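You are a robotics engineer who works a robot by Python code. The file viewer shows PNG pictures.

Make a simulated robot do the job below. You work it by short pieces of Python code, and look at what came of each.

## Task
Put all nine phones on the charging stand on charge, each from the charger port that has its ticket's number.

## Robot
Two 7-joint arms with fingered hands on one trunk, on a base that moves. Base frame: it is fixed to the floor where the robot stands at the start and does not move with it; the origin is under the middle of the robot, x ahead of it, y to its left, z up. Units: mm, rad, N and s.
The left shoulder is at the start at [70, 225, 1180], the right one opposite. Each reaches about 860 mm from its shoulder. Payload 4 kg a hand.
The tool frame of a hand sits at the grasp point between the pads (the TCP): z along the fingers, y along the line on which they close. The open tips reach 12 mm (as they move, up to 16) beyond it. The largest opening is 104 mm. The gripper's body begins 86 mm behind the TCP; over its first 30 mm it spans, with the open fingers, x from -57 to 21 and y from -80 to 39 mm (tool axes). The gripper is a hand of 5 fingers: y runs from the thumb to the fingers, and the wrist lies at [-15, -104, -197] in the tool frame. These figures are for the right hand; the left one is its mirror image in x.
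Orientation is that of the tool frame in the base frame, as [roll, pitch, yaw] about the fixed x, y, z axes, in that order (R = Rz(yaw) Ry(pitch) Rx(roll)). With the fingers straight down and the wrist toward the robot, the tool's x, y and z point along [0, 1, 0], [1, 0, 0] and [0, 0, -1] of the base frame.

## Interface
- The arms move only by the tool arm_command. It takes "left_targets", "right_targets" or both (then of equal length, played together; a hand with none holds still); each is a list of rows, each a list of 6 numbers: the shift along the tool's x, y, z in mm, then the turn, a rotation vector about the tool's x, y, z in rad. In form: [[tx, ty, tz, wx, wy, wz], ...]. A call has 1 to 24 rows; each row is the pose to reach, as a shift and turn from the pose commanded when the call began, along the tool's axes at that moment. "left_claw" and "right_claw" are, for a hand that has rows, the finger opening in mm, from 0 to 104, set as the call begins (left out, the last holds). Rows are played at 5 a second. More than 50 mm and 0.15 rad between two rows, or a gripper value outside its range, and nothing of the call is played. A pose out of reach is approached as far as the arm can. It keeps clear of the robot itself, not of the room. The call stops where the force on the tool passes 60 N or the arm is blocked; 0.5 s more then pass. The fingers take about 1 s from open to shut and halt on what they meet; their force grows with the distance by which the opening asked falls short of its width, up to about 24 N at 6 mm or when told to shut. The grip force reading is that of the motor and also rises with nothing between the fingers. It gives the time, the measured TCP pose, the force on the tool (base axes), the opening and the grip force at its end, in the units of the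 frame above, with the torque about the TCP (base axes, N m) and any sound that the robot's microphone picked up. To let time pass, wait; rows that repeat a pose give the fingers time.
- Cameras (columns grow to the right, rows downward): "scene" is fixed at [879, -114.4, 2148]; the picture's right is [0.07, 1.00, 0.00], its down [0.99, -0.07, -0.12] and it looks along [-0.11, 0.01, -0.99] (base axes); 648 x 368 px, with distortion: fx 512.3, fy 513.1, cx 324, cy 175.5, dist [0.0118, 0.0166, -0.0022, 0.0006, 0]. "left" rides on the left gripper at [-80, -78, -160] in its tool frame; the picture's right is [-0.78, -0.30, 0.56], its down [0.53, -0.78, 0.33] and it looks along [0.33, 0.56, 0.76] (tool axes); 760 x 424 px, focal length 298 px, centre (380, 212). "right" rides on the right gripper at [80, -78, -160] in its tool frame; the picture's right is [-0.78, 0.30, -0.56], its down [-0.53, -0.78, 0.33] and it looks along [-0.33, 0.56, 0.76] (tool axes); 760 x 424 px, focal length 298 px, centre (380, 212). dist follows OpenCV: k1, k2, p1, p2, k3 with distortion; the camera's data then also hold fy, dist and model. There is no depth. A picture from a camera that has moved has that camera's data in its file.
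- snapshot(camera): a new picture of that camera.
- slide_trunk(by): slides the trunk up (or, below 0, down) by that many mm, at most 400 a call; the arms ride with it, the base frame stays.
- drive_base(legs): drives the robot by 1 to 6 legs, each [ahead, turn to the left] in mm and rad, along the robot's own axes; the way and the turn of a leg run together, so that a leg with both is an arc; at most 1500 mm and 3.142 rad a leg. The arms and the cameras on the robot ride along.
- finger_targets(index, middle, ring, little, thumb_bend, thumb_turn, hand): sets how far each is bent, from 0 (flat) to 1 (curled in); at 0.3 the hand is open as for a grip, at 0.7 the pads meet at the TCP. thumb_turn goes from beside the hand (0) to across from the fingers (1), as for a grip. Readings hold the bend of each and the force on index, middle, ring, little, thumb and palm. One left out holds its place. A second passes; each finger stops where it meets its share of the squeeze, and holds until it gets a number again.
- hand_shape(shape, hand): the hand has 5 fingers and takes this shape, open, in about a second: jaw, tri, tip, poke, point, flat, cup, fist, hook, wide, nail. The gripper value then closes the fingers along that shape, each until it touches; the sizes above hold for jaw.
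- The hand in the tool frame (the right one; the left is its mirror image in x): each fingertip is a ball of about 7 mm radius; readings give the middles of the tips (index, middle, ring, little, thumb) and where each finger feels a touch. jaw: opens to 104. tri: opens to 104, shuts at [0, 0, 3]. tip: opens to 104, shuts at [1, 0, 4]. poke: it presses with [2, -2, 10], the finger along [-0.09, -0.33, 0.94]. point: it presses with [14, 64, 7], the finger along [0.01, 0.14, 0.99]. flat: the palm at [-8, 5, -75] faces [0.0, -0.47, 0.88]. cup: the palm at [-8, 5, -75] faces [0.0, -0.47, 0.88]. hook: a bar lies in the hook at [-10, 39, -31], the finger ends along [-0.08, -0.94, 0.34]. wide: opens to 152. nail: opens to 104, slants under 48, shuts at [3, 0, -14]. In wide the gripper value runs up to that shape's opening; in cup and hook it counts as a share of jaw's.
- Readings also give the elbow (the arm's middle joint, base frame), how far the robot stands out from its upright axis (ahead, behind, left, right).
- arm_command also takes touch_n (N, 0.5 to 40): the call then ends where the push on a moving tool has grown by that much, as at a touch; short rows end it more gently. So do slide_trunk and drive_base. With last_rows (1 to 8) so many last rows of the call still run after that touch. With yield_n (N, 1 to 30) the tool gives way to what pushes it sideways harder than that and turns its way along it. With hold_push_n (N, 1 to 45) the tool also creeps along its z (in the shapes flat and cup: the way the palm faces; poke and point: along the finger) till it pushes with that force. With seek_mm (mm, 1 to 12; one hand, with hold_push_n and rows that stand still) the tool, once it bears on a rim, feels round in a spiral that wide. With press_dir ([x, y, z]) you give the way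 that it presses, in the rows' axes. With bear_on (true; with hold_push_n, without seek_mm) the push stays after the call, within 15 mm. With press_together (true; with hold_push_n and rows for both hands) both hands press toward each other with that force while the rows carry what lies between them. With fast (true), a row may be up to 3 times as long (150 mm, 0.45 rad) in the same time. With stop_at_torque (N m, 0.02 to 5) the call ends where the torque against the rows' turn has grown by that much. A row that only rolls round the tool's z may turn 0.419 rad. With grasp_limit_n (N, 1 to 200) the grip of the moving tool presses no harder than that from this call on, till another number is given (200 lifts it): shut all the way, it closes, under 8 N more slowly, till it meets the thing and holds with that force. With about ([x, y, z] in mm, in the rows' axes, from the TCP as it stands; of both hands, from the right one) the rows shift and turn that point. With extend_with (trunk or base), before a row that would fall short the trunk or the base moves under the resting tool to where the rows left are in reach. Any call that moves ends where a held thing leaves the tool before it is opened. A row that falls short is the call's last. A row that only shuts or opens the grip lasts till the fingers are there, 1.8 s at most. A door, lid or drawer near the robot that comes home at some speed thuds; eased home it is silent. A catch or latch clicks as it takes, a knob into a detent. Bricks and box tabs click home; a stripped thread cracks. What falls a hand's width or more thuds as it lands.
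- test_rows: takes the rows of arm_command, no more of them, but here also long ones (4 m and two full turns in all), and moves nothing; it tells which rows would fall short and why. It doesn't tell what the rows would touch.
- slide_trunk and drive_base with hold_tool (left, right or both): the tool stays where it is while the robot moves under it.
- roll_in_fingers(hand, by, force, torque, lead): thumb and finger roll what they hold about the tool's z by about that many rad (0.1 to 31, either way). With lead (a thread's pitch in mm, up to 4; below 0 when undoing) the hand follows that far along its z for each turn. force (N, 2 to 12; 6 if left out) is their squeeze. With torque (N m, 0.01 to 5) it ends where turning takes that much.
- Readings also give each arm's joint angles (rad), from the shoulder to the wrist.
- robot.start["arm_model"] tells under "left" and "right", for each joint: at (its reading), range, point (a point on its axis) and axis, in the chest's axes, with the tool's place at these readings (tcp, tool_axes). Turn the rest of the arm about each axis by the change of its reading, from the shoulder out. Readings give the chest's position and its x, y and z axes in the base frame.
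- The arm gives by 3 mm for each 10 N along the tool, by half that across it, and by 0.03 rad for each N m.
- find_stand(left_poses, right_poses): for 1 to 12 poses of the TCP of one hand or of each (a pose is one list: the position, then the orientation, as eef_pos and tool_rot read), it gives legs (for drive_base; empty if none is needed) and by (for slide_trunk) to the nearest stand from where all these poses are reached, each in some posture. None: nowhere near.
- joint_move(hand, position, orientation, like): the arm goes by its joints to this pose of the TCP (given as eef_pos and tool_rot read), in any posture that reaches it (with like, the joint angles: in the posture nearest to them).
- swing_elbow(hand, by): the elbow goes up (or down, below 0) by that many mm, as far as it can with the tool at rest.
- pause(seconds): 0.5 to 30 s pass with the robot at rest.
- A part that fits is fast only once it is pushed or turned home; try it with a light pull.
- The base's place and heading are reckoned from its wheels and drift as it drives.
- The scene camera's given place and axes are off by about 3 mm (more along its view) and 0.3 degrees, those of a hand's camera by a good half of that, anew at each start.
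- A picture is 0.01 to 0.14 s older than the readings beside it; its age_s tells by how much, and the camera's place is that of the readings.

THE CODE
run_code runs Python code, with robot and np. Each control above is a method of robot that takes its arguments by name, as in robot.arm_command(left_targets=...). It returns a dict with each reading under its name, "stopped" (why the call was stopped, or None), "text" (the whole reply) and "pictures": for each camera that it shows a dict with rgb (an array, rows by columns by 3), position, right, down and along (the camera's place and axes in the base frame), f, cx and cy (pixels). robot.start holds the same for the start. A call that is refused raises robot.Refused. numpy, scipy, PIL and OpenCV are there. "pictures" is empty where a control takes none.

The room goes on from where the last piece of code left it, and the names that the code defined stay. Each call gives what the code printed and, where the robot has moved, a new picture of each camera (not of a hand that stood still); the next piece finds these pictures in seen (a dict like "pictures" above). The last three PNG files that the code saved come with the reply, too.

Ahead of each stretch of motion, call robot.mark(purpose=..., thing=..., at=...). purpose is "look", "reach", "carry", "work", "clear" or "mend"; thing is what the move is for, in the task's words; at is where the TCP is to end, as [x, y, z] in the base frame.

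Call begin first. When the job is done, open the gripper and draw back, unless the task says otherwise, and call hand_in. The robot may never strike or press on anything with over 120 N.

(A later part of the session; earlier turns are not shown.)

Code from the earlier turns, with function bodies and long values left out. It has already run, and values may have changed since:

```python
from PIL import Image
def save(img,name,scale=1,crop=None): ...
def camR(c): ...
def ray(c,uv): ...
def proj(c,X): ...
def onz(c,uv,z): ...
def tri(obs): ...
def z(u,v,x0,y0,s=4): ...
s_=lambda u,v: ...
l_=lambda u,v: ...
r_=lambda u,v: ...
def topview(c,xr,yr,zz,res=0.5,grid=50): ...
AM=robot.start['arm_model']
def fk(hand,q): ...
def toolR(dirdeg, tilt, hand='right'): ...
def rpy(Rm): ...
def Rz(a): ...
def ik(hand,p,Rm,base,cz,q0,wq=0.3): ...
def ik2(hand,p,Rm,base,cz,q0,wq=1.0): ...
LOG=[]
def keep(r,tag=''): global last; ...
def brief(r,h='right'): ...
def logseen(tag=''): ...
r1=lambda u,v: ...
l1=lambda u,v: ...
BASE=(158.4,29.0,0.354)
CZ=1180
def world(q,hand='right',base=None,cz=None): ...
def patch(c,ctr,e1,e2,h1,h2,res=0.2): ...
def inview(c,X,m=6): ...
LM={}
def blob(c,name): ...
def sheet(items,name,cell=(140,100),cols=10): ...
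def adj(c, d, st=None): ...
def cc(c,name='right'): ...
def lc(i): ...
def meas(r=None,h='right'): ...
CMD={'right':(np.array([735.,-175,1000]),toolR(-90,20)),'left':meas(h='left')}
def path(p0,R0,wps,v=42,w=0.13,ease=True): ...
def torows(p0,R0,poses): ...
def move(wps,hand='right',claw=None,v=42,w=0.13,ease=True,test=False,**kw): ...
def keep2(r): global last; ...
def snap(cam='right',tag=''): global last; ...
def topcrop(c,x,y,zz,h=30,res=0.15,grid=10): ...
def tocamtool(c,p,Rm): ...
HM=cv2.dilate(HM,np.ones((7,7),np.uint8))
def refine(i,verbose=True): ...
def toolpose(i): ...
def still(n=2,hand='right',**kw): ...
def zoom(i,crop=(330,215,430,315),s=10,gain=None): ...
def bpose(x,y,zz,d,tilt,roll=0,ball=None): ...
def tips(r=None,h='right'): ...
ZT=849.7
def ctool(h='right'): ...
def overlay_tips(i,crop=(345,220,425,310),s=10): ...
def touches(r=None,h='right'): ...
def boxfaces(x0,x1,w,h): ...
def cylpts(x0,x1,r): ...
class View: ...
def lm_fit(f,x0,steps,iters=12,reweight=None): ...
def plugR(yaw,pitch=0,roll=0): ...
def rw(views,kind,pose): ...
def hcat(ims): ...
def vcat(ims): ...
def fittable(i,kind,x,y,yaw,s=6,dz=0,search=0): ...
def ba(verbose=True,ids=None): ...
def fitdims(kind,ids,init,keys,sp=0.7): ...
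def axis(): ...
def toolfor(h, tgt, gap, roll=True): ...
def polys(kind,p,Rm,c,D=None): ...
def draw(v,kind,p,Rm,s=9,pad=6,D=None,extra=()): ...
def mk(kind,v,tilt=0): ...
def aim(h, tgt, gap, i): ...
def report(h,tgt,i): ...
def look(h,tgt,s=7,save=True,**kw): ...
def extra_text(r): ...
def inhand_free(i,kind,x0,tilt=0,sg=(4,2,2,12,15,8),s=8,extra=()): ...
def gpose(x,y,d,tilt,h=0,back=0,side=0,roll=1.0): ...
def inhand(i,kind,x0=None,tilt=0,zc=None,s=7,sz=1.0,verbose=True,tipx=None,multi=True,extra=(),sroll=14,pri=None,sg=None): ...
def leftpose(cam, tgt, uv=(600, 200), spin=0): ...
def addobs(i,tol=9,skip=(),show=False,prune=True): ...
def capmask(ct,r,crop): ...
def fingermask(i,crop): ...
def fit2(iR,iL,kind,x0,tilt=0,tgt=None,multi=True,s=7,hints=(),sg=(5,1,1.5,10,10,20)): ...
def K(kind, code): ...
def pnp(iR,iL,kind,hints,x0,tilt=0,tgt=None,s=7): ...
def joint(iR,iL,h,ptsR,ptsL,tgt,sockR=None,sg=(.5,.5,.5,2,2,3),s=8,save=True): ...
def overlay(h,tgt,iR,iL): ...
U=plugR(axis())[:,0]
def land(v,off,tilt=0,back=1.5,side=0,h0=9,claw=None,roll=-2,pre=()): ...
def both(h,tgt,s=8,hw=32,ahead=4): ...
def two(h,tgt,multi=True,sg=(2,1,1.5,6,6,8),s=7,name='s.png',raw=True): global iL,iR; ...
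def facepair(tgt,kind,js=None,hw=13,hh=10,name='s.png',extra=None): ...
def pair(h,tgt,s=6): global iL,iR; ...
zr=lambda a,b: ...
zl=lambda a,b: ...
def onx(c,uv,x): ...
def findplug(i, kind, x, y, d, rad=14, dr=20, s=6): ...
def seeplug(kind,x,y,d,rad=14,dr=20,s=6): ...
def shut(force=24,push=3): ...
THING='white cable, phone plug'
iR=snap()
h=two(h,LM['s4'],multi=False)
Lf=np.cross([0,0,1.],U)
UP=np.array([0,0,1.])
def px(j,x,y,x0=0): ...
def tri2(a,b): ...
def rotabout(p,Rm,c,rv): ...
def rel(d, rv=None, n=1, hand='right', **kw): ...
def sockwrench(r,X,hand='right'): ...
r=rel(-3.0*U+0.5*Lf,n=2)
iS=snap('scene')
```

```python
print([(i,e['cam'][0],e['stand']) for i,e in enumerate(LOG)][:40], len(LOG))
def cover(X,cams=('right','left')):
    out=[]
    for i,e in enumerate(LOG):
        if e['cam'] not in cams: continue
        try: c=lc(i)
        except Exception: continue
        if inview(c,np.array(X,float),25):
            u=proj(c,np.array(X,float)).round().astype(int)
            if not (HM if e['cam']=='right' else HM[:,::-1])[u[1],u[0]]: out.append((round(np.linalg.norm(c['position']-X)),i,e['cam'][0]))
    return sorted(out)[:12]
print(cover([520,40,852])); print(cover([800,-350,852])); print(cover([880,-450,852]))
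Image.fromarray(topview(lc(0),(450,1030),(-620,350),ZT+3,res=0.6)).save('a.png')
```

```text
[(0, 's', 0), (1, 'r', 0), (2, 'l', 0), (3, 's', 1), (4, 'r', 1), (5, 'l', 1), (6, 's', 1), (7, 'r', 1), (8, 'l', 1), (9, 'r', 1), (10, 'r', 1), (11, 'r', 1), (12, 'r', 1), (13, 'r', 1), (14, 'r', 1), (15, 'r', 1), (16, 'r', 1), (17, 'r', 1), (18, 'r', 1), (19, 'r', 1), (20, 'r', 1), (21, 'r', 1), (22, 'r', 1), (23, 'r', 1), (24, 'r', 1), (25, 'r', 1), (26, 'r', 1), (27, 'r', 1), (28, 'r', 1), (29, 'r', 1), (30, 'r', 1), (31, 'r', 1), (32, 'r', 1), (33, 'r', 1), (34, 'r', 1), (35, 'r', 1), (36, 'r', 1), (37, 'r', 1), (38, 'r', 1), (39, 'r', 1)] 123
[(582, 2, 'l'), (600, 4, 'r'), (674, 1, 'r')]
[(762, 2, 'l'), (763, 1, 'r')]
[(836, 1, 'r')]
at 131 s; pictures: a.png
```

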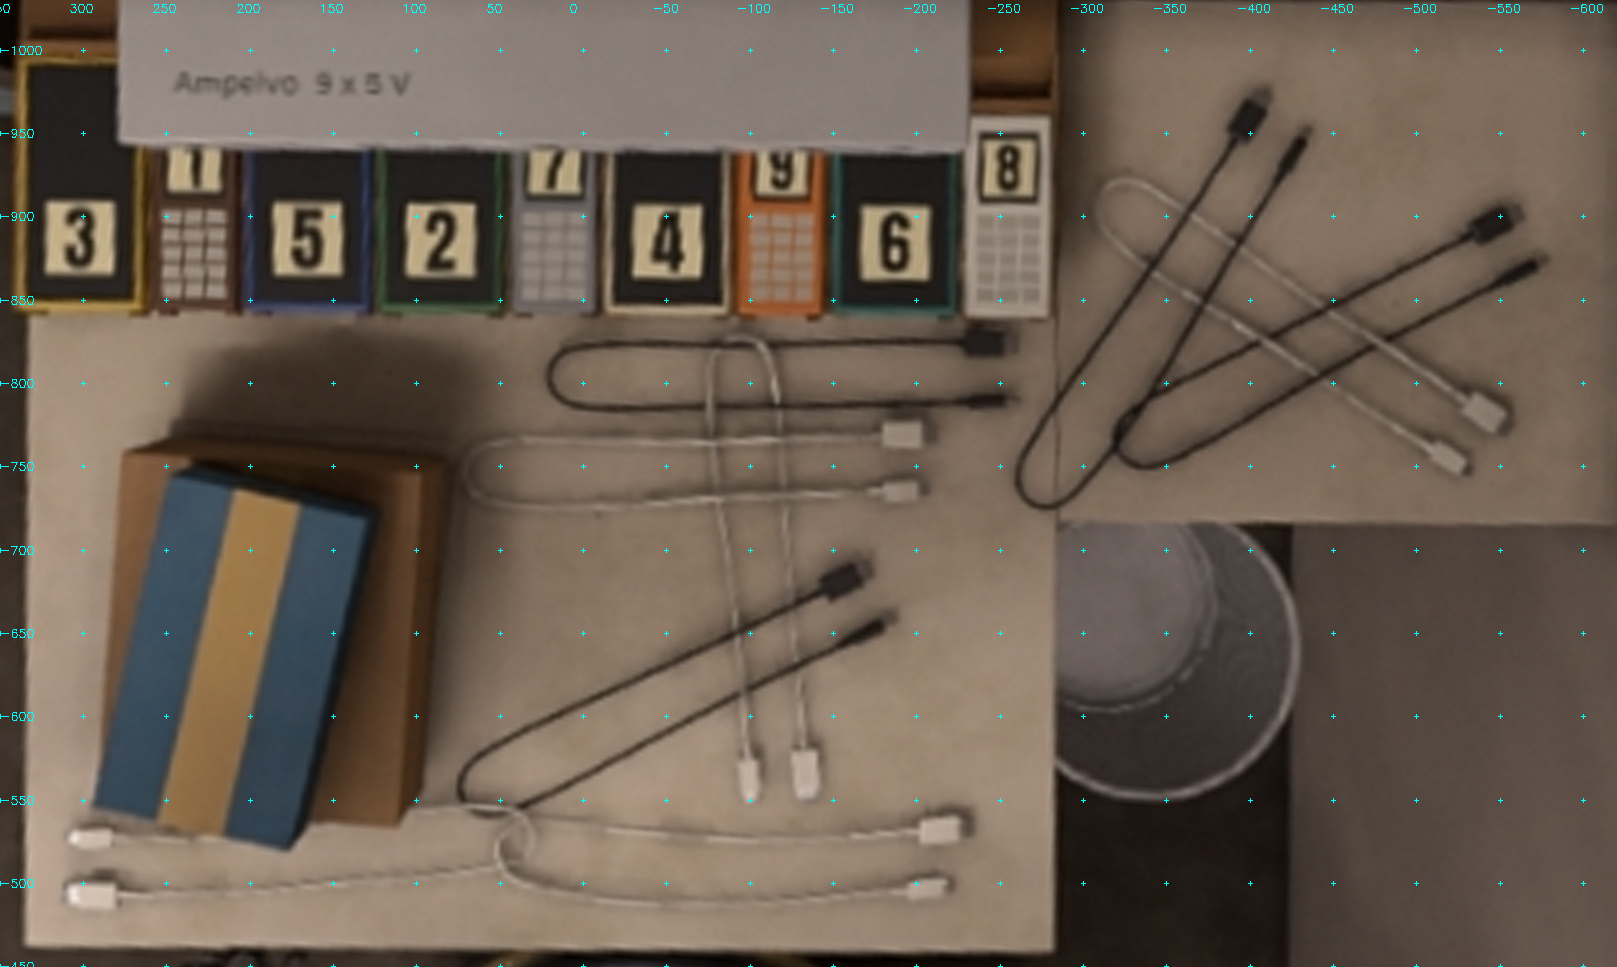

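```python
print(np.array(AM['right']['range']).round(2).tolist())
QG={'right':np.array(last['right_joint angles']),'left':np.array(last['left_joint angles'])}
def reach(hand,x,y,d,zz=843,tilt=0,base=None,cz=1180,q0=None):
    q,e,pts=ik2(hand,[x,y,zz],toolR(d,tilt,hand),base or BASE,cz,QG[hand] if q0 is None else q0)
    rg=np.array(AM[hand]['range']); m=np.minimum(q-rg[:,0],rg[:,1]-q)
    return '%s e%.0f m%.2f(j%d) el%s'%(q.round(1).tolist(),e,m.min(),m.argmin(),pts[3].round(0).astype(int).tolist())
for nm,hand,x,y,d in [('B2b','right',651,-171,-64),('W3c','right',499,-205,-90),('W2c','right',565,-99,-179),('W4c','left',525,297,90),('W5c','right',755,-507,-125),('B3b','right',935,-414,-33),('B1b','right',788,-240,-90),('B4b','right',865,-550,-63)]:
    for cz in (1180,1300): print(nm,cz,reach(hand,x,y,d,cz=cz))
for y in (283,217,152,77):
    for hand in('right','left'): print('phone',y,hand,reach(hand,830,y,0,895))
```

```text
[[-1.15, 2.97], [-0.4, 2.57], [-2.57, 2.57], [0.03, 2.51], [-2.86, 2.86], [-2.01, 2.01], [-3.0, 3.0]]
B2b 1180 [0.3, 1.6, -0.9, 2.3, 0.6, -0.7, 1.1] e0 m0.24(j3) el[425, -464, 1191]
B2b 1300 [0.1, 1.4, -0.9, 2.0, 0.2, -0.6, 1.2] e0 m0.50(j3) el[432, -450, 1217]
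W3c 1180 [1.1, 1.9, -2.1, 2.5, -0.1, -0.6, 1.8] e56 m0.03(j3) el[324, -486, 1216]
W3c 1300 [-0.1, 1.4, -1.3, 2.4, 2.8, 1.2, -1.1] e0 m0.11(j4) el[417, -461, 1235]
W2c 1180 [-0.9, 2.5, -0.4, 2.4, 2.8, 0.3, 1.5] e170 m0.03(j1) el[569, -266, 1342]
W2c 1300 [-0.1, -0.3, -0.0, 1.9, 2.2, 1.9, -1.5] e0 m0.07(j5) el[257, -85, 981]
W4c 1180 [1.0, 0.9, -1.4, 2.3, 0.5, -1.2, 1.1] e0 m0.26(j3) el[232, 558, 1056]
W4c 1300 [0.6, 0.8, -1.3, 2.0, 0.2, -1.0, 1.0] e0 m0.52(j3) el[200, 522, 1100]
W5c 1180 [0.4, 1.8, -1.0, 1.5, 1.0, -0.6, 1.4] e0 m0.81(j1) el[410, -467, 1223]
W5c 1300 [0.1, 1.5, -0.9, 1.3, 0.7, -0.5, 1.5] e0 m1.10(j1) el[432, -457, 1251]
B3b 1180 [1.2, 0.9, -0.5, 0.1, 1.5, -1.2, -1.6] e40 m0.09(j3) el[580, -322, 1111]
B3b 1300 [0.9, 0.8, -0.7, 0.1, 1.9, -1.0, -1.7] e64 m0.09(j3) el[567, -311, 1176]
B1b 1180 [0.4, 1.4, -0.7, 1.8, 0.8, -0.9, 1.0] e0 m0.67(j3) el[453, -446, 1122]
B1b 1300 [0.4, 1.2, -1.0, 1.6, 0.5, -0.7, 1.2] e0 m0.90(j3) el[468, -421, 1189]
B4b 1180 [1.0, 1.1, -0.6, 0.1, 1.7, -1.1, -1.4] e21 m0.09(j3) el[537, -379, 1109]
B4b 1300 [0.7, 1.0, -0.4, 0.1, 1.8, -0.9, -1.5] e47 m0.09(j3) el[526, -364, 1172]
phone 283 right [1.4, -0.1, -1.4, 0.1, 2.0, -1.1, -1.1] e3 m0.10(j3) el[581, 14, 1134]
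phone 283 left [1.5, -0.1, -2.0, 0.1, -0.5, 1.3, 1.4] e49 m0.09(j3) el[469, 321, 1138]
phone 217 right [1.3, 0.2, -1.3, 0.7, 1.7, -1.1, -0.9] e0 m0.63(j1) el[619, -100, 1107]
phone 217 left [1.4, -0.2, -1.7, 0.1, -0.8, 1.3, 1.5] e44 m0.09(j3) el[473, 290, 1138]
phone 152 right [1.3, 0.4, -1.3, 1.0, 1.8, -1.1, -0.9] e0 m0.84(j1) el[624, -170, 1107]
phone 152 left [1.4, -0.3, -1.7, 0.1, -0.9, 1.3, 1.5] e42 m0.09(j3) el[474, 260, 1137]
phone 77 right [1.2, 0.6, -1.2, 1.1, 1.7, -1.2, -0.9] e0 m0.85(j5) el[611, -232, 1090]
phone 77 left [1.4, -0.4, -1.6, 0.2, 2.1, -1.2, -1.5] e46 m0.03(j1) el[472, 237, 1135]
at 131 s; pictures: none, as the robot has not moved
```

```python
import re
def _after(r,hand,p0,R0,part,kw):
    pm,Rm=meas(r,hand)
    if 'hold_push_n' in kw or 'yield_n' in kw: CMD[hand]=(pm,Rm); return True
    if r['stopped']:
        m=re.search(r'row (\d+)',r['stopped'])
        if m and "row's line" in r['stopped']:
            k=int(m.group(1))-1; a,Ra=(p0,R0) if k==0 else part[k-1]; b,Rb=part[k]; d=b-a; n=d@d
            t=(pm-a)@d/n if n>1e-6 else 0; CMD[hand]=(a+t*d,Ra if t<.5 else Rb)
        else: CMD[hand]=(pm,Rm)
        return True
    CMD[hand]=part[-1]
    if np.linalg.norm(pm-part[-1][0])>9: print('!! far from command',hand,(pm-part[-1][0]).round(1),extra_text(r)); return True
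    return False
def play(P,claw={},**kw):
    # P: hand -> list of poses (equal length)
    n=len(next(iter(P.values()))); k=0; cuts=int(np.ceil(n/24)); step=int(np.ceil(n/cuts))
    while k<n:
        a={}; st={}
        for hd,ps in P.items():
            st[hd]=CMD[hd]; a[hd+'_targets']=torows(*CMD[hd],ps[k:k+step])
            if claw.get(hd) is not None: a[hd+'_claw']=claw[hd]
        r=keep2(robot.arm_command(**a,**kw))
        bad=[_after(r,hd,*st[hd],P[hd][k:k+step],kw) for hd in P]; k+=step
        if any(bad): break
    for hd in P: brief(r,hd)
    ex=[l for l in extra_text(r) if l!=r['stopped']]
    if ex: print(ex)
    return r
def move(wps,hand='right',claw=None,v=42,w=0.13,ease=True,test=False,wait=0,**kw):
    p0,R0=CMD[hand]; poses=[(p0,R0)]*wait+path(p0,R0,wps,v,w,ease)
    if test:
        idx=np.unique(np.linspace(0,len(poses)-1,min(24,len(poses))).round().astype(int))
        return robot.test_rows(**{hand+'_targets':torows(p0,R0,[poses[i] for i in idx])})['text']
    return play({hand:poses},{hand:claw},**kw)
def move2(wr,wl,claw=None,lclaw=None,v=42,w=0.13,wait=0,ldelay=0,**kw):
    a=[CMD['right']]*wait+path(*CMD['right'],wr,v,w); b=[CMD['left']]*ldelay+path(*CMD['left'],wl,v,w)
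    if len(b)<len(a):
        f=(len(b)-ldelay)/(len(a)-ldelay); b2=[CMD['left']]*ldelay+path(*CMD['left'],wl,v*f,w*f)
        if len(b2)<=len(a): b=b2
    n=max(len(a),len(b)); a+=[a[-1]]*(n-len(a)); b+=[b[-1]]*(n-len(b))
    return play({'right':a,'left':b},{'right':claw,'left':lclaw},**kw)
def letgo(claw=26):
    robot.mark(purpose='clear',thing=THING,at=(CMD['right'][0]+[0,0,30]).round(0).tolist())
    return still(1,right_claw=claw,grasp_limit_n=24)
THING="white cable's USB-C plug in phone 4"
r=rel(1.2*U,right_claw=26); tips(); touches()
ia=snap()
pg,Rg=gpose(651,-170.8,-64,0,h=26,back=5,roll=0)
p0,R0=CMD['right']
robot.mark(purpose='reach',thing="black cable's barrel plug",at=pg.round(0).tolist())
pl,Rl=leftpose(np.array([605.,70,1080]),LM['s7']+[-14,0,0],uv=(620,230),spin=15); print(pl)
r=move2([(p0+[-4,0,22],R0),(p0+[-45,-25,50],toolR(-12,0)),(pg+[20,15,45],toolR(-56,0)),(pg,Rg)],[(pl,Rl)],v=40)
WHITE=False
v,off,i=seeplug('B',651,-170.8,-64)
iL=snap('left'); u_=proj(lc(iL),LM['s4']).round().astype(int)
Image.fromarray(hcat([zoom(ia,(345,225,430,305),6),zoom(iL,(u_[0]-40,u_[1]-40,u_[0]+40,u_[1]+40),6)])).save('t.png')
```

```text
t 131.2 stop None pos [832.9, -49.5, 893.9] rot [2.906, 0.08, 3.129] F [0.1, -0.2, 0.8] w 11.1 gf 0.1 ff [0.5, 0.1, 0.0, 0.0, 1.5, 0.0]
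tips tool [  3.7  11.3 -13.9] [  1.2 -14.1 -14.9] world [828.  -41.7 909.7] [830.6 -66.7 905. ]
touch [(0, [3.6, 5.1, -14.3], [828.1, -47.8, 908.7]), (4, [0.5, -6.9, -13.4], [831.4, -59.3, 905.2])]
[ 789.03  124.04 1043.99]
t 134.7 stop None pos [651.8, -168.4, 869.4] rot [-3.138, 0.005, 2.028] F [0.2, -0.2, 0.0] w 25.8 gf 0.0 ff [0.1, 0.1, 0.0, 0.0, 0.0, 0.0]
t 134.7 stop None pos [788.1, 123.1, 1044.4] rot [2.406, -0.328, 1.328] F [0.3, 0.2, 1.4] w 15.6 gf 0.2 ff [0.0, 0.0, 0.0, 0.0, 0.0, 0.0]
plug [ 652.21 -170.37  -65.53] in tool [-3.1  0.  14. ] hand dir -63.9 off [-0.29  1.73 -1.25] 7
at 135 s; pictures: scene, right, left, s.png, t.png
```

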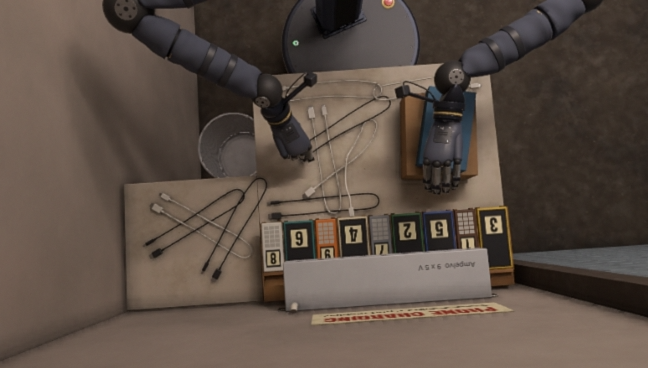

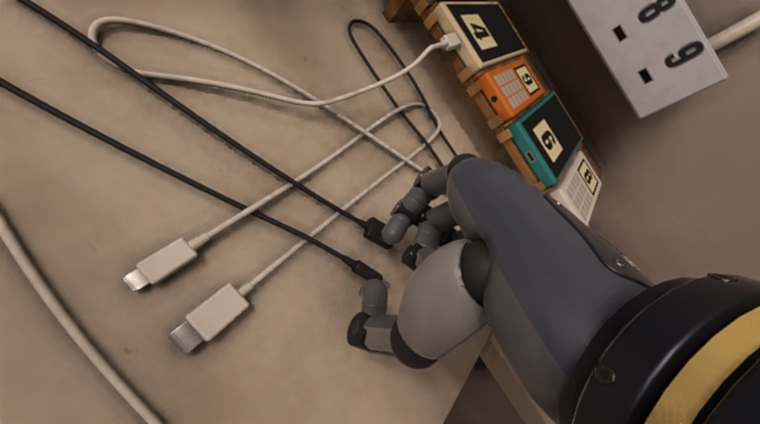

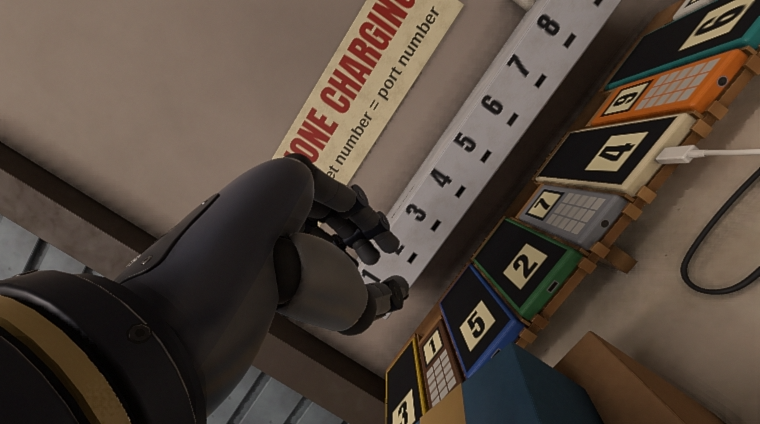

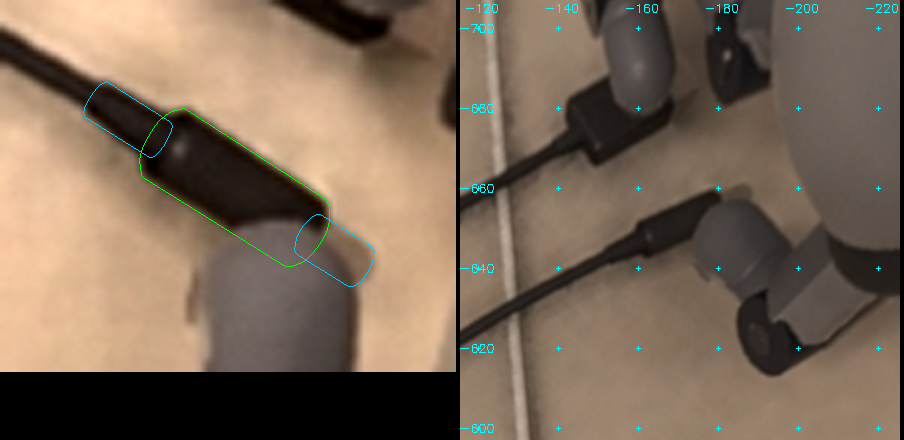

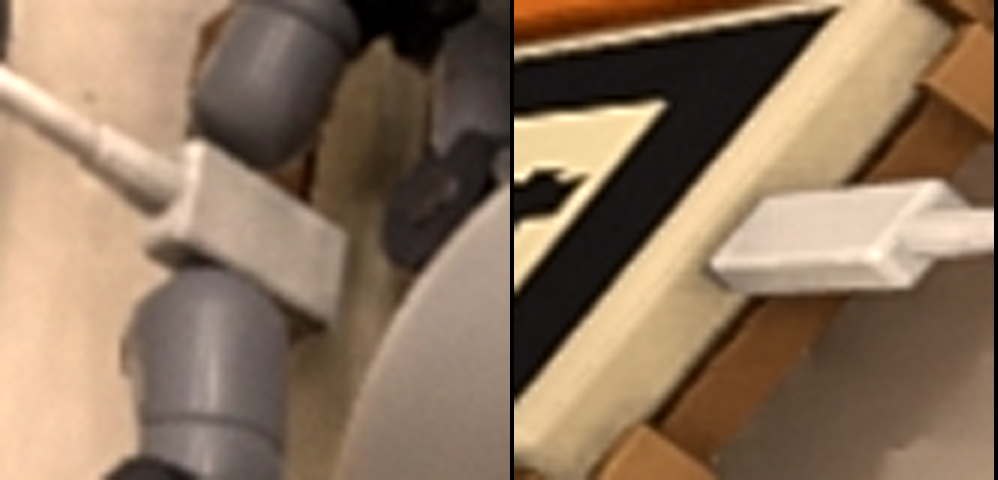

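```python
def land2(v,off,back=4.5,slide=0,claw=19,roll=-2,tilt=0,side=0,h0=5.5):
    pg,Rg=gpose(v[0],v[1],v[2],tilt,back=back,side=side,roll=roll); pg[:2]-=off[:2]
    a=np.radians(v[2]); lv=np.array([-np.sin(a),np.cos(a),0])
    r=move([(pg+[0,0,h0+7],Rg),(pg+[0,0,h0],Rg)],claw=claw,v=9)
    w=[(pg+slide*lv*.9+[0,0,3.2],Rg)] if slide else []
    r=move(w+[(pg+slide*lv+[0,0,1.5],Rg),(pg+slide*lv+[0,0,-4],Rg)],v=4,ease=False,touch_n=2.5); tips(); touches(); return r
THING="black cable's barrel plug to phone 7"; DEST=[826,15,895]
land2(v,off,back=4.5,slide=-10,claw=19)
v2,off2,i=seeplug('B',v[0]-6,v[1]-3,v[2],rad=8)
```

```text
t 136.0 stop None pos [653.6, -169.9, 850.1] rot [-3.104, 0.004, 1.994] F [-0.7, -0.2, 1.8] w 18.5 gf 0.0 ff [2.6, 0.1, 0.1, 0.0, 0.0, 0.0]
t 137.2 stop stopped in row 3 (right hand): the force on the tool changed by as much as was asked; the commanded pose now lies on the row's line, as far along as the tool got pos [649.8, -170.9, 849.9] rot [-3.108, 0.005, 1.997] F [0.6, -0.9, 2.6] w 19.1 gf 0.1 ff [3.5, 0.1, 0.0, 0.0, 0.0, 0.0]
tips tool [  2.3  18.2 -12.7] [  3.5 -17.3 -14.7] world [ 665.8 -161.1  862. ] [ 633.  -174.6  865.2]
touch [(0, [2.3, 29.4, -8.8], [675.9, -156.5, 857.7])]
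plug [ 652.17 -170.55  -65.3 ] in tool [-1.   2.4 -4.6] hand dir -65.5 off [-0.74  1.46 -0.6 ] 7
at 137 s; pictures: scene, right, s.png
```

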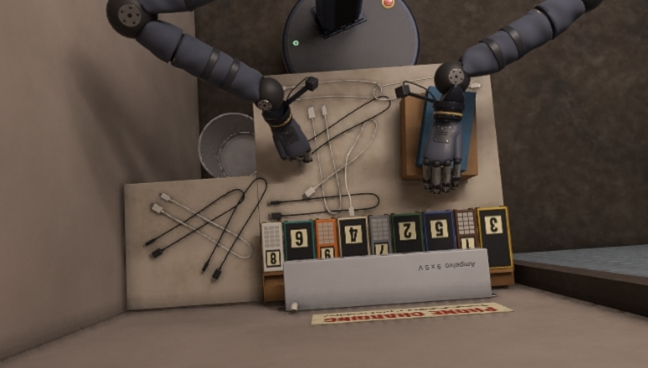

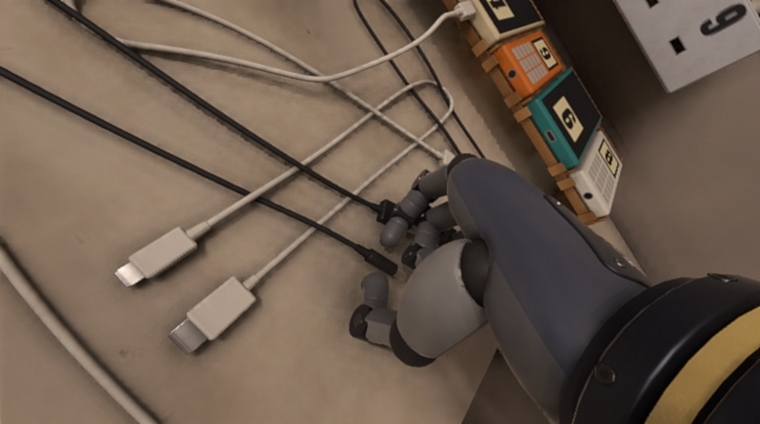

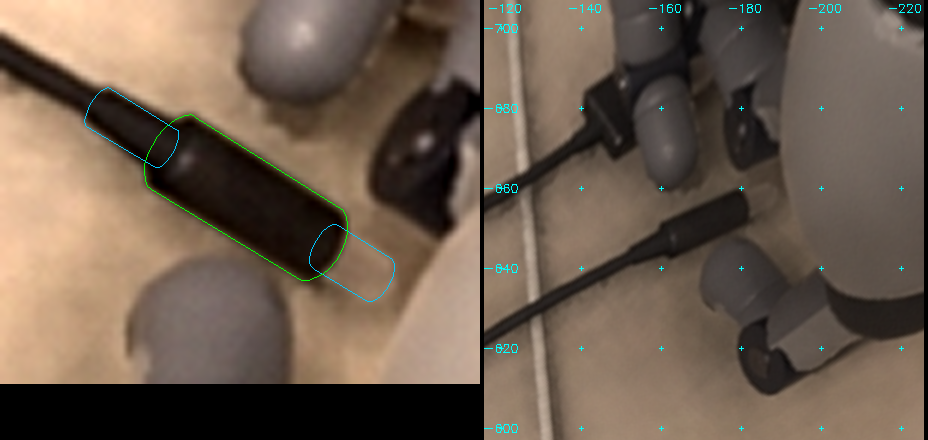

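```python
p0,R0=CMD['right']; a=np.radians(v[2]); lv=np.array([-np.sin(a),np.cos(a),0]); print(p0)
r=move([(p0-4*lv+[0,0,0.6],R0),(p0-9*lv+[0,0,-2],R0),(p0-13*lv+[0,0,-5],R0),(p0-13.5*lv+[0,0,-11],R0)],claw=15,v=4,ease=False,touch_n=3); tips(); touches()
v2,off2,i=seeplug('B',v[0]-8,v[1]-4,v[2],rad=8)
```

```text
[ 650.2  -172.16  850.15]
t 138.9 stop stopped in row 4 (right hand): the force on the tool changed by as much as was asked; the commanded pose now lies on the row's line, as far along as the tool got pos [643.3, -173.5, 851.3] rot [-3.108, 0.004, 1.996] F [0.3, 0.0, -0.2] w 14.8 gf 0.0 ff [0.8, 0.0, 0.0, 0.0, 0.0, 0.0]
tips tool [  3.2  17.3 -12.1] [  2.1 -15.3 -15.1] world [ 658.1 -163.2  862.8] [ 628.9 -177.6  866.9]
touch [(0, [-0.6, 35.5, -16.9], [676.4, -159.1, 867.0])]
plug [ 649.97 -171.42  -67.02] in tool [-0.3  7.1 -6. ] hand dir -65.6 off [-1.52  0.51 -1.71] 7
at 139 s; pictures: scene, right, s.png
```

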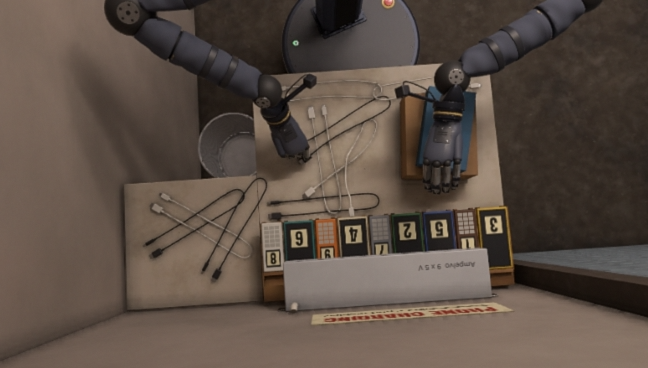

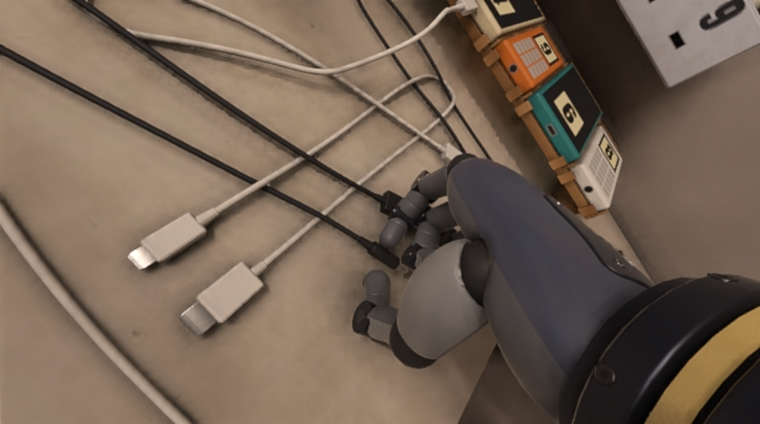

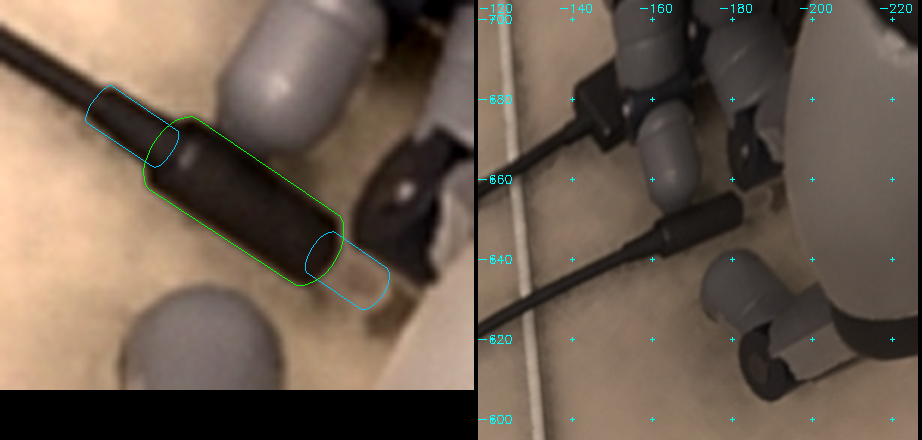

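```python
p0,R0=CMD['right']; print(p0)
r=move([(p0-6*lv+[0,0,0.0],R0),(p0-8.5*lv+[0,0,-3],R0),(p0-9*lv+[0,0,-6],R0),(p0-9*lv+[0,0,-13],R0)],v=4,ease=False,touch_n=3); tips(); touches()
v2,off2,i=seeplug('B',v2[0]-7,v2[1]-3,v2[2],rad=8)
```

```text
[ 644.7  -174.66  850.04]
t 141.5 stop stopped in row 5 (right hand): the force on the tool changed by as much as was asked; the commanded pose now lies on the row's line, as far along as the tool got pos [636.0, -178.4, 844.3] rot [-3.108, 0.004, 1.996] F [0.4, -0.5, 2.3] w 15.0 gf 0.1 ff [2.1, 0.0, 0.0, 0.0, 0.0, 0.0]
tips tool [  3.   14.8 -13.9] [  2.1 -15.3 -15.1] world [ 648.6 -169.3  857.7] [ 621.6 -182.5  859.9]
touch [(0, [6.0, 18.2, -7.2], [650.3, -165.3, 850.9])]
plug [ 638.4  -175.99  -78.76] in tool [  0.8   3.2 -10.8] hand dir -65.6 off [-0.99  0.19 -0.92] 6
at 142 s; pictures: scene, right, s.png
```

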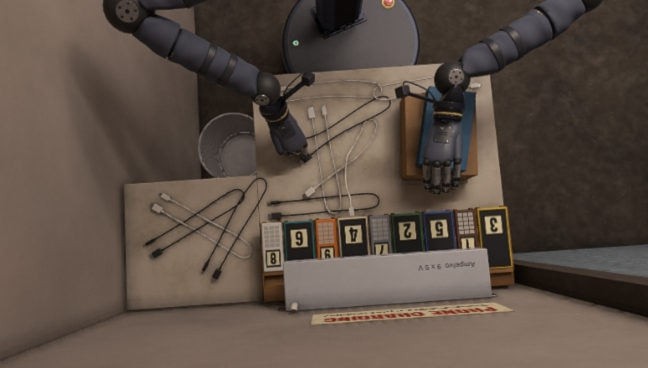

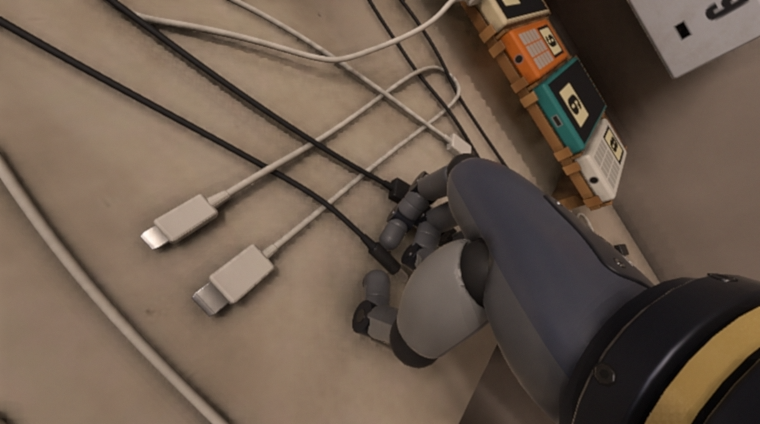

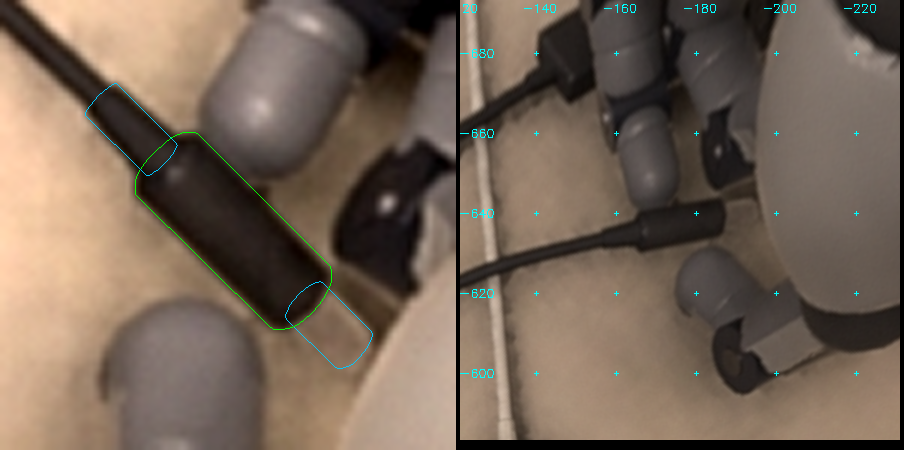

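```python
p0,R0=CMD['right']
pg,Rg=gpose(v2[0],v2[1],v2[2]+2,0,back=4.3,side=-2.5,roll=-1); pg[:2]-=off2[:2]; pg[2]=p0[2]+0.3; print(pg-p0)
r=move([(pg,Rg)],v=4,w=0.08,ease=False,touch_n=5)
ic=shut(22)
hB=inhand(ic,'B',zc=4.0); Image.fromarray(hB['im']).save('t.png')
```

```text
[0.95 2.48 0.3 ]
t 142.5 stop None pos [635.6, -176.9, 843.5] rot [-3.116, 0.003, 1.802] F [0.9, 0.7, 0.0] w 14.5 gf 0.0 ff [0.2, 0.0, 0.0, 0.1, 0.1, 0.1]
t 143.5 stop None pos [636.7, -176.1, 842.9] rot [-3.119, 0.002, 1.801] F [0.5, -1.1, 2.6] w 15.5 gf 0.1 ff [2.4, 0.0, 0.0, 0.0, 0.0, 0.0]
t 145.1 stop None pos [635.5, -175.6, 843.9] rot [-3.118, 0.003, 1.805] F [0.7, 0.3, 3.0] w 5.9 gf 5.6 ff [5.5, 0.1, 0.0, 0.0, 2.8, 0.0]
tips tool [  4.1   7.7 -14.4] [  1.8 -11.  -15.5] world [ 642.4 -169.7  858.1] [ 624.7 -176.3  859.6]
touch [(0, [5.4, 8.1, -10.1], [642.3, -168.4, 853.8]), (4, [4.1, -5.5, -14.2], [629.5, -172.8, 858.2])]
t 146.1 stop None pos [636.1, -174.6, 843.2] rot [-3.118, 0.001, 1.805] F [-0.2, 0.7, 2.7] w 4.1 gf 22.2 ff [23.1, 0.1, 0.0, 0.1, 20.5, 0.0]
tips tool [  4.1   7.7 -14.4] [  2.1  -8.9 -15.8] world [ 643.  -168.7  857.4] [ 627.3 -174.5  859.2]
touch [(0, [2.9, 3.9, -12.2], [639.5, -170.8, 855.3]), (4, [1.8, -3.9, -13.8], [632.2, -173.7, 857.1])]
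t 147.4 stop None pos [637.2, -175.1, 865.6] rot [-3.118, 0.004, 1.802] F [0.3, 0.4, 0.1] w 3.9 gf 21.8 ff [18.9, 0.0, 0.1, 0.1, 19.6, 0.1]
tips tool [  4.1   7.7 -14.4] [  2.1  -8.9 -15.8] world [ 644.1 -169.2  879.8] [ 628.4 -174.9  881.6]
touch [(0, [3.5, 2.6, -13.3], [639.2, -171.0, 878.8]), (4, [2.9, -4.1, -13.8], [632.8, -173.1, 879.5])]
inhand 131 [ -1.39   0.16 -11.35   2.89   6.22   0.  ] prior [  3.1  -0.2 -11.1] tip [-19.61   1.08 -13.34] cost 206
at 147 s; pictures: scene, right, s.png, t.png
```

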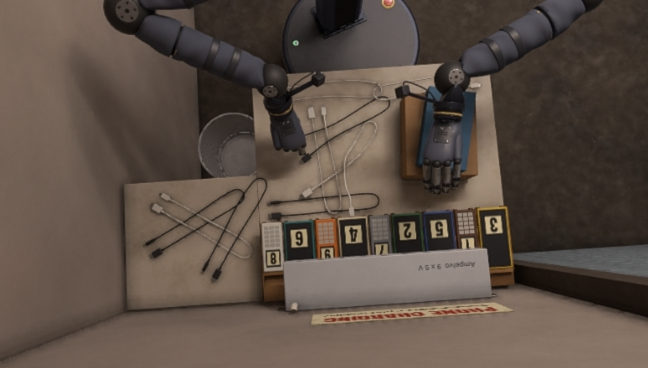

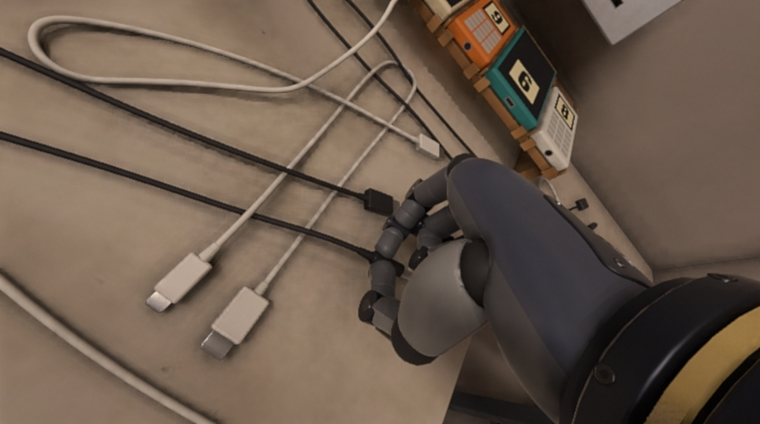

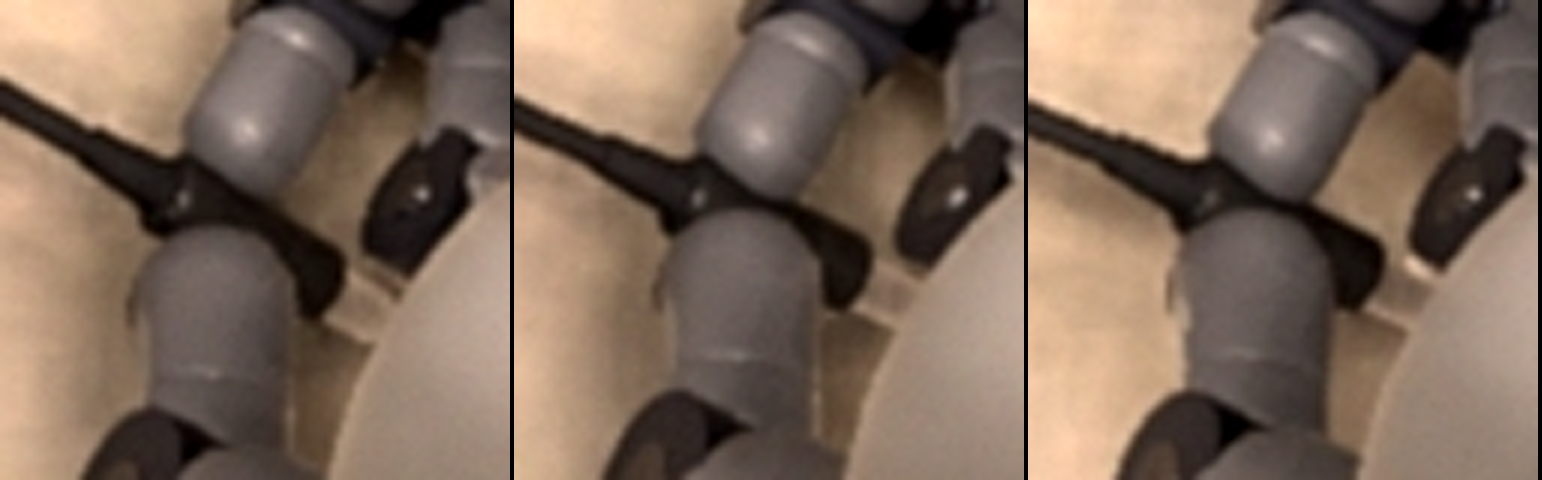

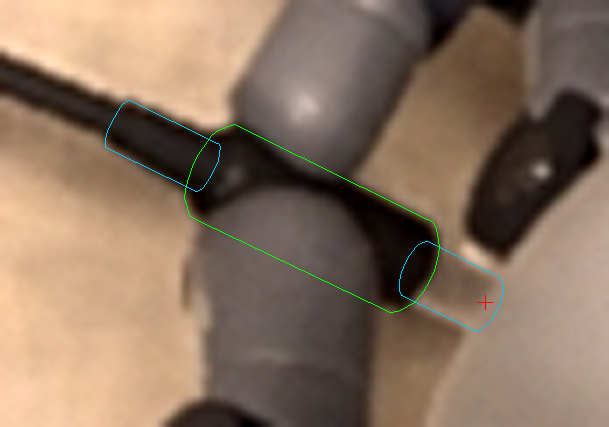

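```python
p0,R0=CMD['right']
robot.mark(purpose='carry',thing=THING,at=DEST)
wp=[(p0+[-22,0,28],toolR(-72,0)),(p0+[-32,8,75],toolR(-64,0))]
print(move(wp,test=True))
r=move(wp,v=26); tips()
```

```text
right hand would fall short: row 3, 4 (row 3: joint 4 at its end (1 is at the shoulder); short by 16.0 mm and 0.035 rad; the last pose is in reach with the trunk moved by 50.0 mm; with extend_with the robot looks for a place from which the rows are in reach)
right fingertips at the last pose, as now bent (base frame): [[610.0, -160.0, 955.0], [606.0, -175.0, 999.0], [611.0, -191.0, 1006.0], [615.0, -203.0, 1011.0], [595.0, -169.0, 957.0]]
!! far from command right [  5.2  -7.4 -29.2] ['right hand out of reach, approached as far as the arm can: row 4 (row 4: joint 4 at its end (1 is at the shoulder); short by 20.0 mm and 0.052 rad)']
t 148.5 stop None pos [609.3, -174.0, 913.0] rot [3.14, 0.002, 1.94] F [0.4, 0.4, -0.2] w 3.1 gf 21.8 ff [18.8, 0.0, 0.0, 0.0, 18.5, 0.0]
['right hand out of reach, approached as far as the arm can: row 4 (row 4: joint 4 at its end (1 is at the shoulder); short by 20.0 mm and 0.052 rad)']
tips tool [  4.4   7.4 -14.4] [  3.3  -9.1 -15.7] world [ 614.6 -167.2  927.4] [ 599.6 -174.2  928.7]
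at 149 s; pictures: scene, right
```

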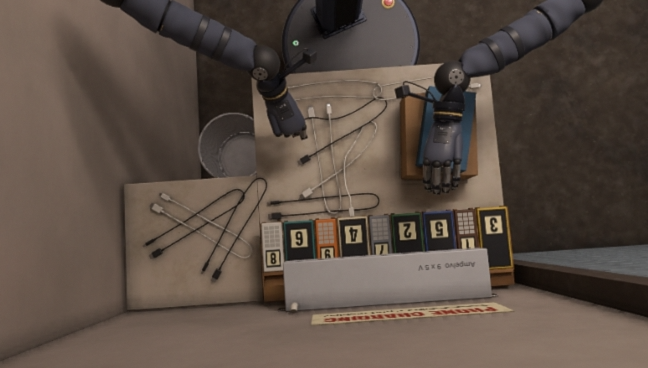

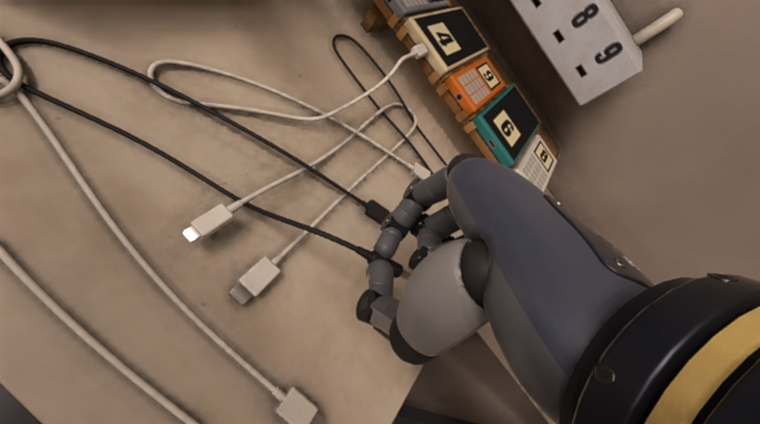

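```python
print(robot.test_rows(right_targets=[[0]*6])['text'])
pm,Rm=meas(); print('tips now',(pm+Rm@np.array(last['right_fingertips'][0])).round(0))
QG={'right':np.array(last['right_joint angles']),'left':np.array(last['left_joint angles'])}
print(reach('right',830,12,0,895,cz=1240))
def trunk(by,hold=None,**kw):
    global CZ
    a={} if hold is None else {'hold_tool':hold}
    z0=last['chest position'][2]; r=keep2(robot.slide_trunk(by=by,**a,**kw)); dz=r['chest position'][2]-z0; CZ=r['chest position'][2]
    for hd in('right','left'):
        if hold not in(hd,'both'): CMD[hd]=(CMD[hd][0]+[0,0,by if not r['stopped'] else dz],CMD[hd][1])
        brief(r,hd)
    print('chest',r['chest position'],extra_text(r)); return r
def synccmd(hand='right'):
    # read the commanded pose back from test_rows (it tells the fingertips at that pose)
    t=robot.test_rows(**{hand+'_targets':[[0]*6]})['text']; T=np.array(eval(re.search(r'(\[\[.*\]\])',t).group(1))); pm,Rm=meas(None,hand)
    d=(T-(pm+np.array(last[hand+'_fingertips'])@Rm.T)).mean(0); print('cmd-meas',d.round(1),'my cmd-meas',(CMD[hand][0]-pm).round(1)); return pm+d
r=trunk(60,hold='left'); synccmd(); synccmd('left')
```

```text
every row is in reach
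right fingertips at the last pose, as now bent (base frame): [[614.0, -168.0, 926.0], [610.0, -182.0, 970.0], [615.0, -199.0, 977.0], [617.0, -210.0, 982.0], [600.0, -174.0, 928.0]]
tips now [ 615. -167.  927.]
[1.0, 0.7, -1.0, 1.1, 1.7, -1.2, -1.0] e0 m0.84(j5) el[587, -264, 1112]
t 150.7 stop None pos [610.0, -174.3, 971.1] rot [3.14, 0.002, 1.94] F [-0.4, 0.2, 0.8] w 3.1 gf 21.5 ff [18.9, 0.0, 0.0, 0.1, 18.5, 0.1]
t 150.7 stop None pos [790.6, 123.2, 1043.6] rot [2.406, -0.327, 1.327] F [0.1, -0.2, -0.4] w 15.6 gf 0.1 ff [0.1, 0.0, 0.0, 0.0, 0.0, 0.0]
chest [159.3, 28.1, 1244.1] []
cmd-meas [-0.7  0.6  2. ] my cmd-meas [-5.9  7.7 31.1]
cmd-meas [-1.6 -0.  -0.2] my cmd-meas [-1.6  0.8  0.4]
at 151 s; pictures: scene, right
```

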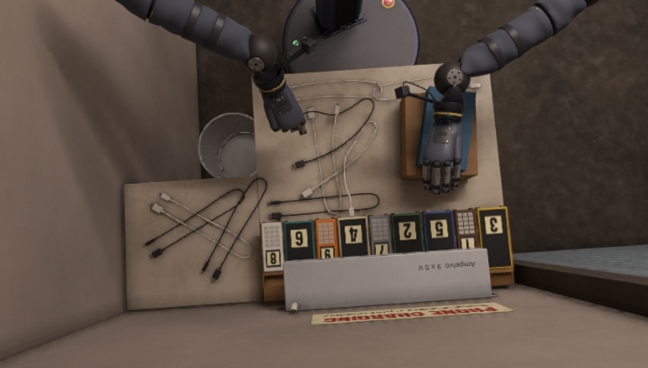

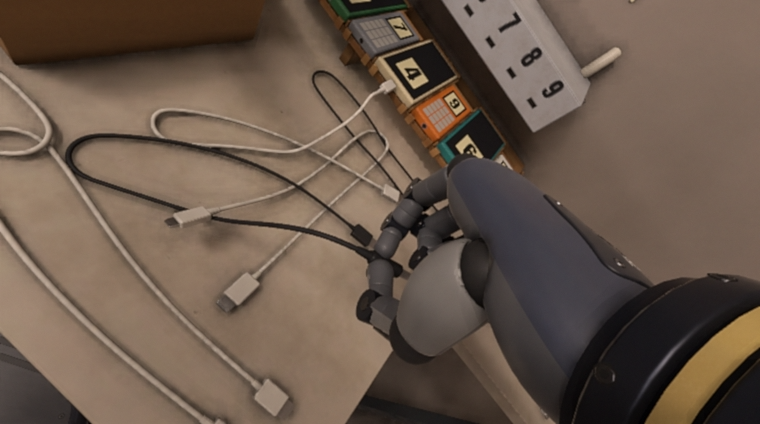

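```python
def _after(r,hand,p0,R0,part,kw):
    pm,Rm=meas(r,hand)
    if 'hold_push_n' in kw or 'yield_n' in kw: CMD[hand]=(pm,Rm); return True
    if r['stopped']:
        m=re.search(r'row (\d+)',r['stopped'])
        if m and "row's line" in r['stopped']:
            k=int(m.group(1))-1; a,Ra=(p0,R0) if k==0 else part[k-1]; b,Rb=part[k]; d=b-a; n=d@d
            t=(pm-a)@d/n if n>1e-6 else 0; CMD[hand]=(a+t*d,Ra if t<.5 else Rb)
        else: CMD[hand]=(pm,Rm)
        return True
    CMD[hand]=part[-1]
    if hand+' hand out of reach' in r['text'] or np.linalg.norm(pm-part[-1][0])>12:
        print('!! far from command',hand,(pm-part[-1][0]).round(1)); CMD[hand]=(pm,Rm); CMD[hand]=(synccmd(hand),Rm); return True
    return False
def ok(wps,hand='right',**kw):
    t=move(wps,hand,test=True,**kw)
    if not t.startswith('every'): print(t.split('\n')[0])
    return t.startswith('every')
CMD['right']=(synccmd(),meas()[1])
p0,R0=CMD['right']
wp=[(np.array([590,-160,985.]),toolR(-30,0)),(np.array([585,-130,995.]),toolR(-5,0))]
if ok(wp): r=move(wp,v=30); tips()
```

```text
cmd-meas [-0.7  0.6  2. ] my cmd-meas [-5.9  7.7 31.1]
t 153.2 stop None pos [585.3, -129.9, 996.1] rot [-3.141, 0.002, 3.053] F [-0.1, 0.5, 0.0] w 2.9 gf 21.9 ff [18.4, 0.0, 0.0, 0.0, 18.1, 0.0]
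tips tool [  4.4   7.4 -14.4] [  3.7  -9.5 -17.1] world [ 581.5 -122.1 1010.5] [ 580.7 -139.  1013.2]
at 153 s; pictures: scene, right
```

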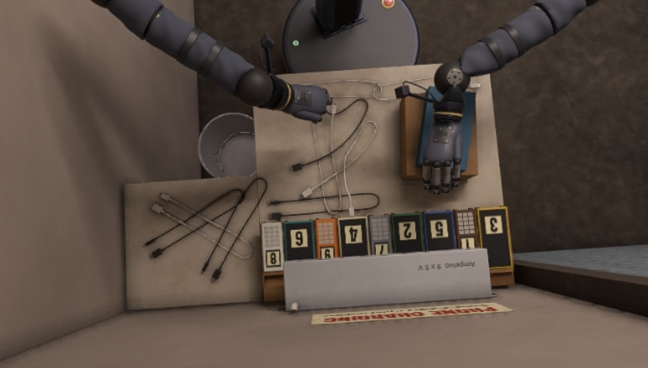

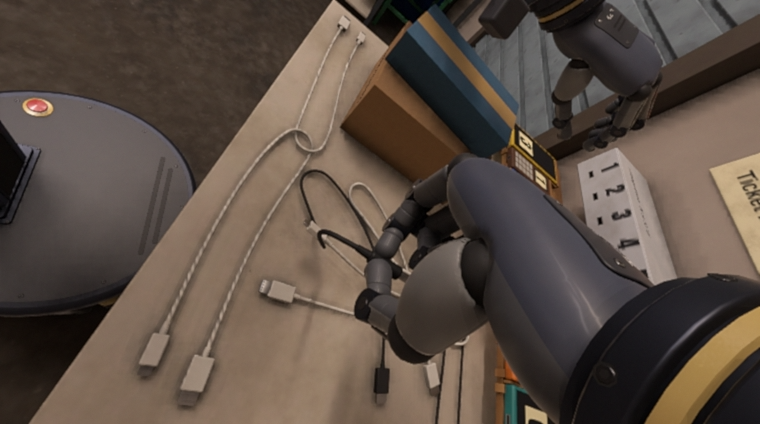

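```python
i=snap(); j=snap('scene')
Image.fromarray(hcat([zoom(i,(255,110,405,290),4),zoom(j,(290,75,390,195),6)])).save('s.png')
```

```text
at 153 s; pictures: s.png
```

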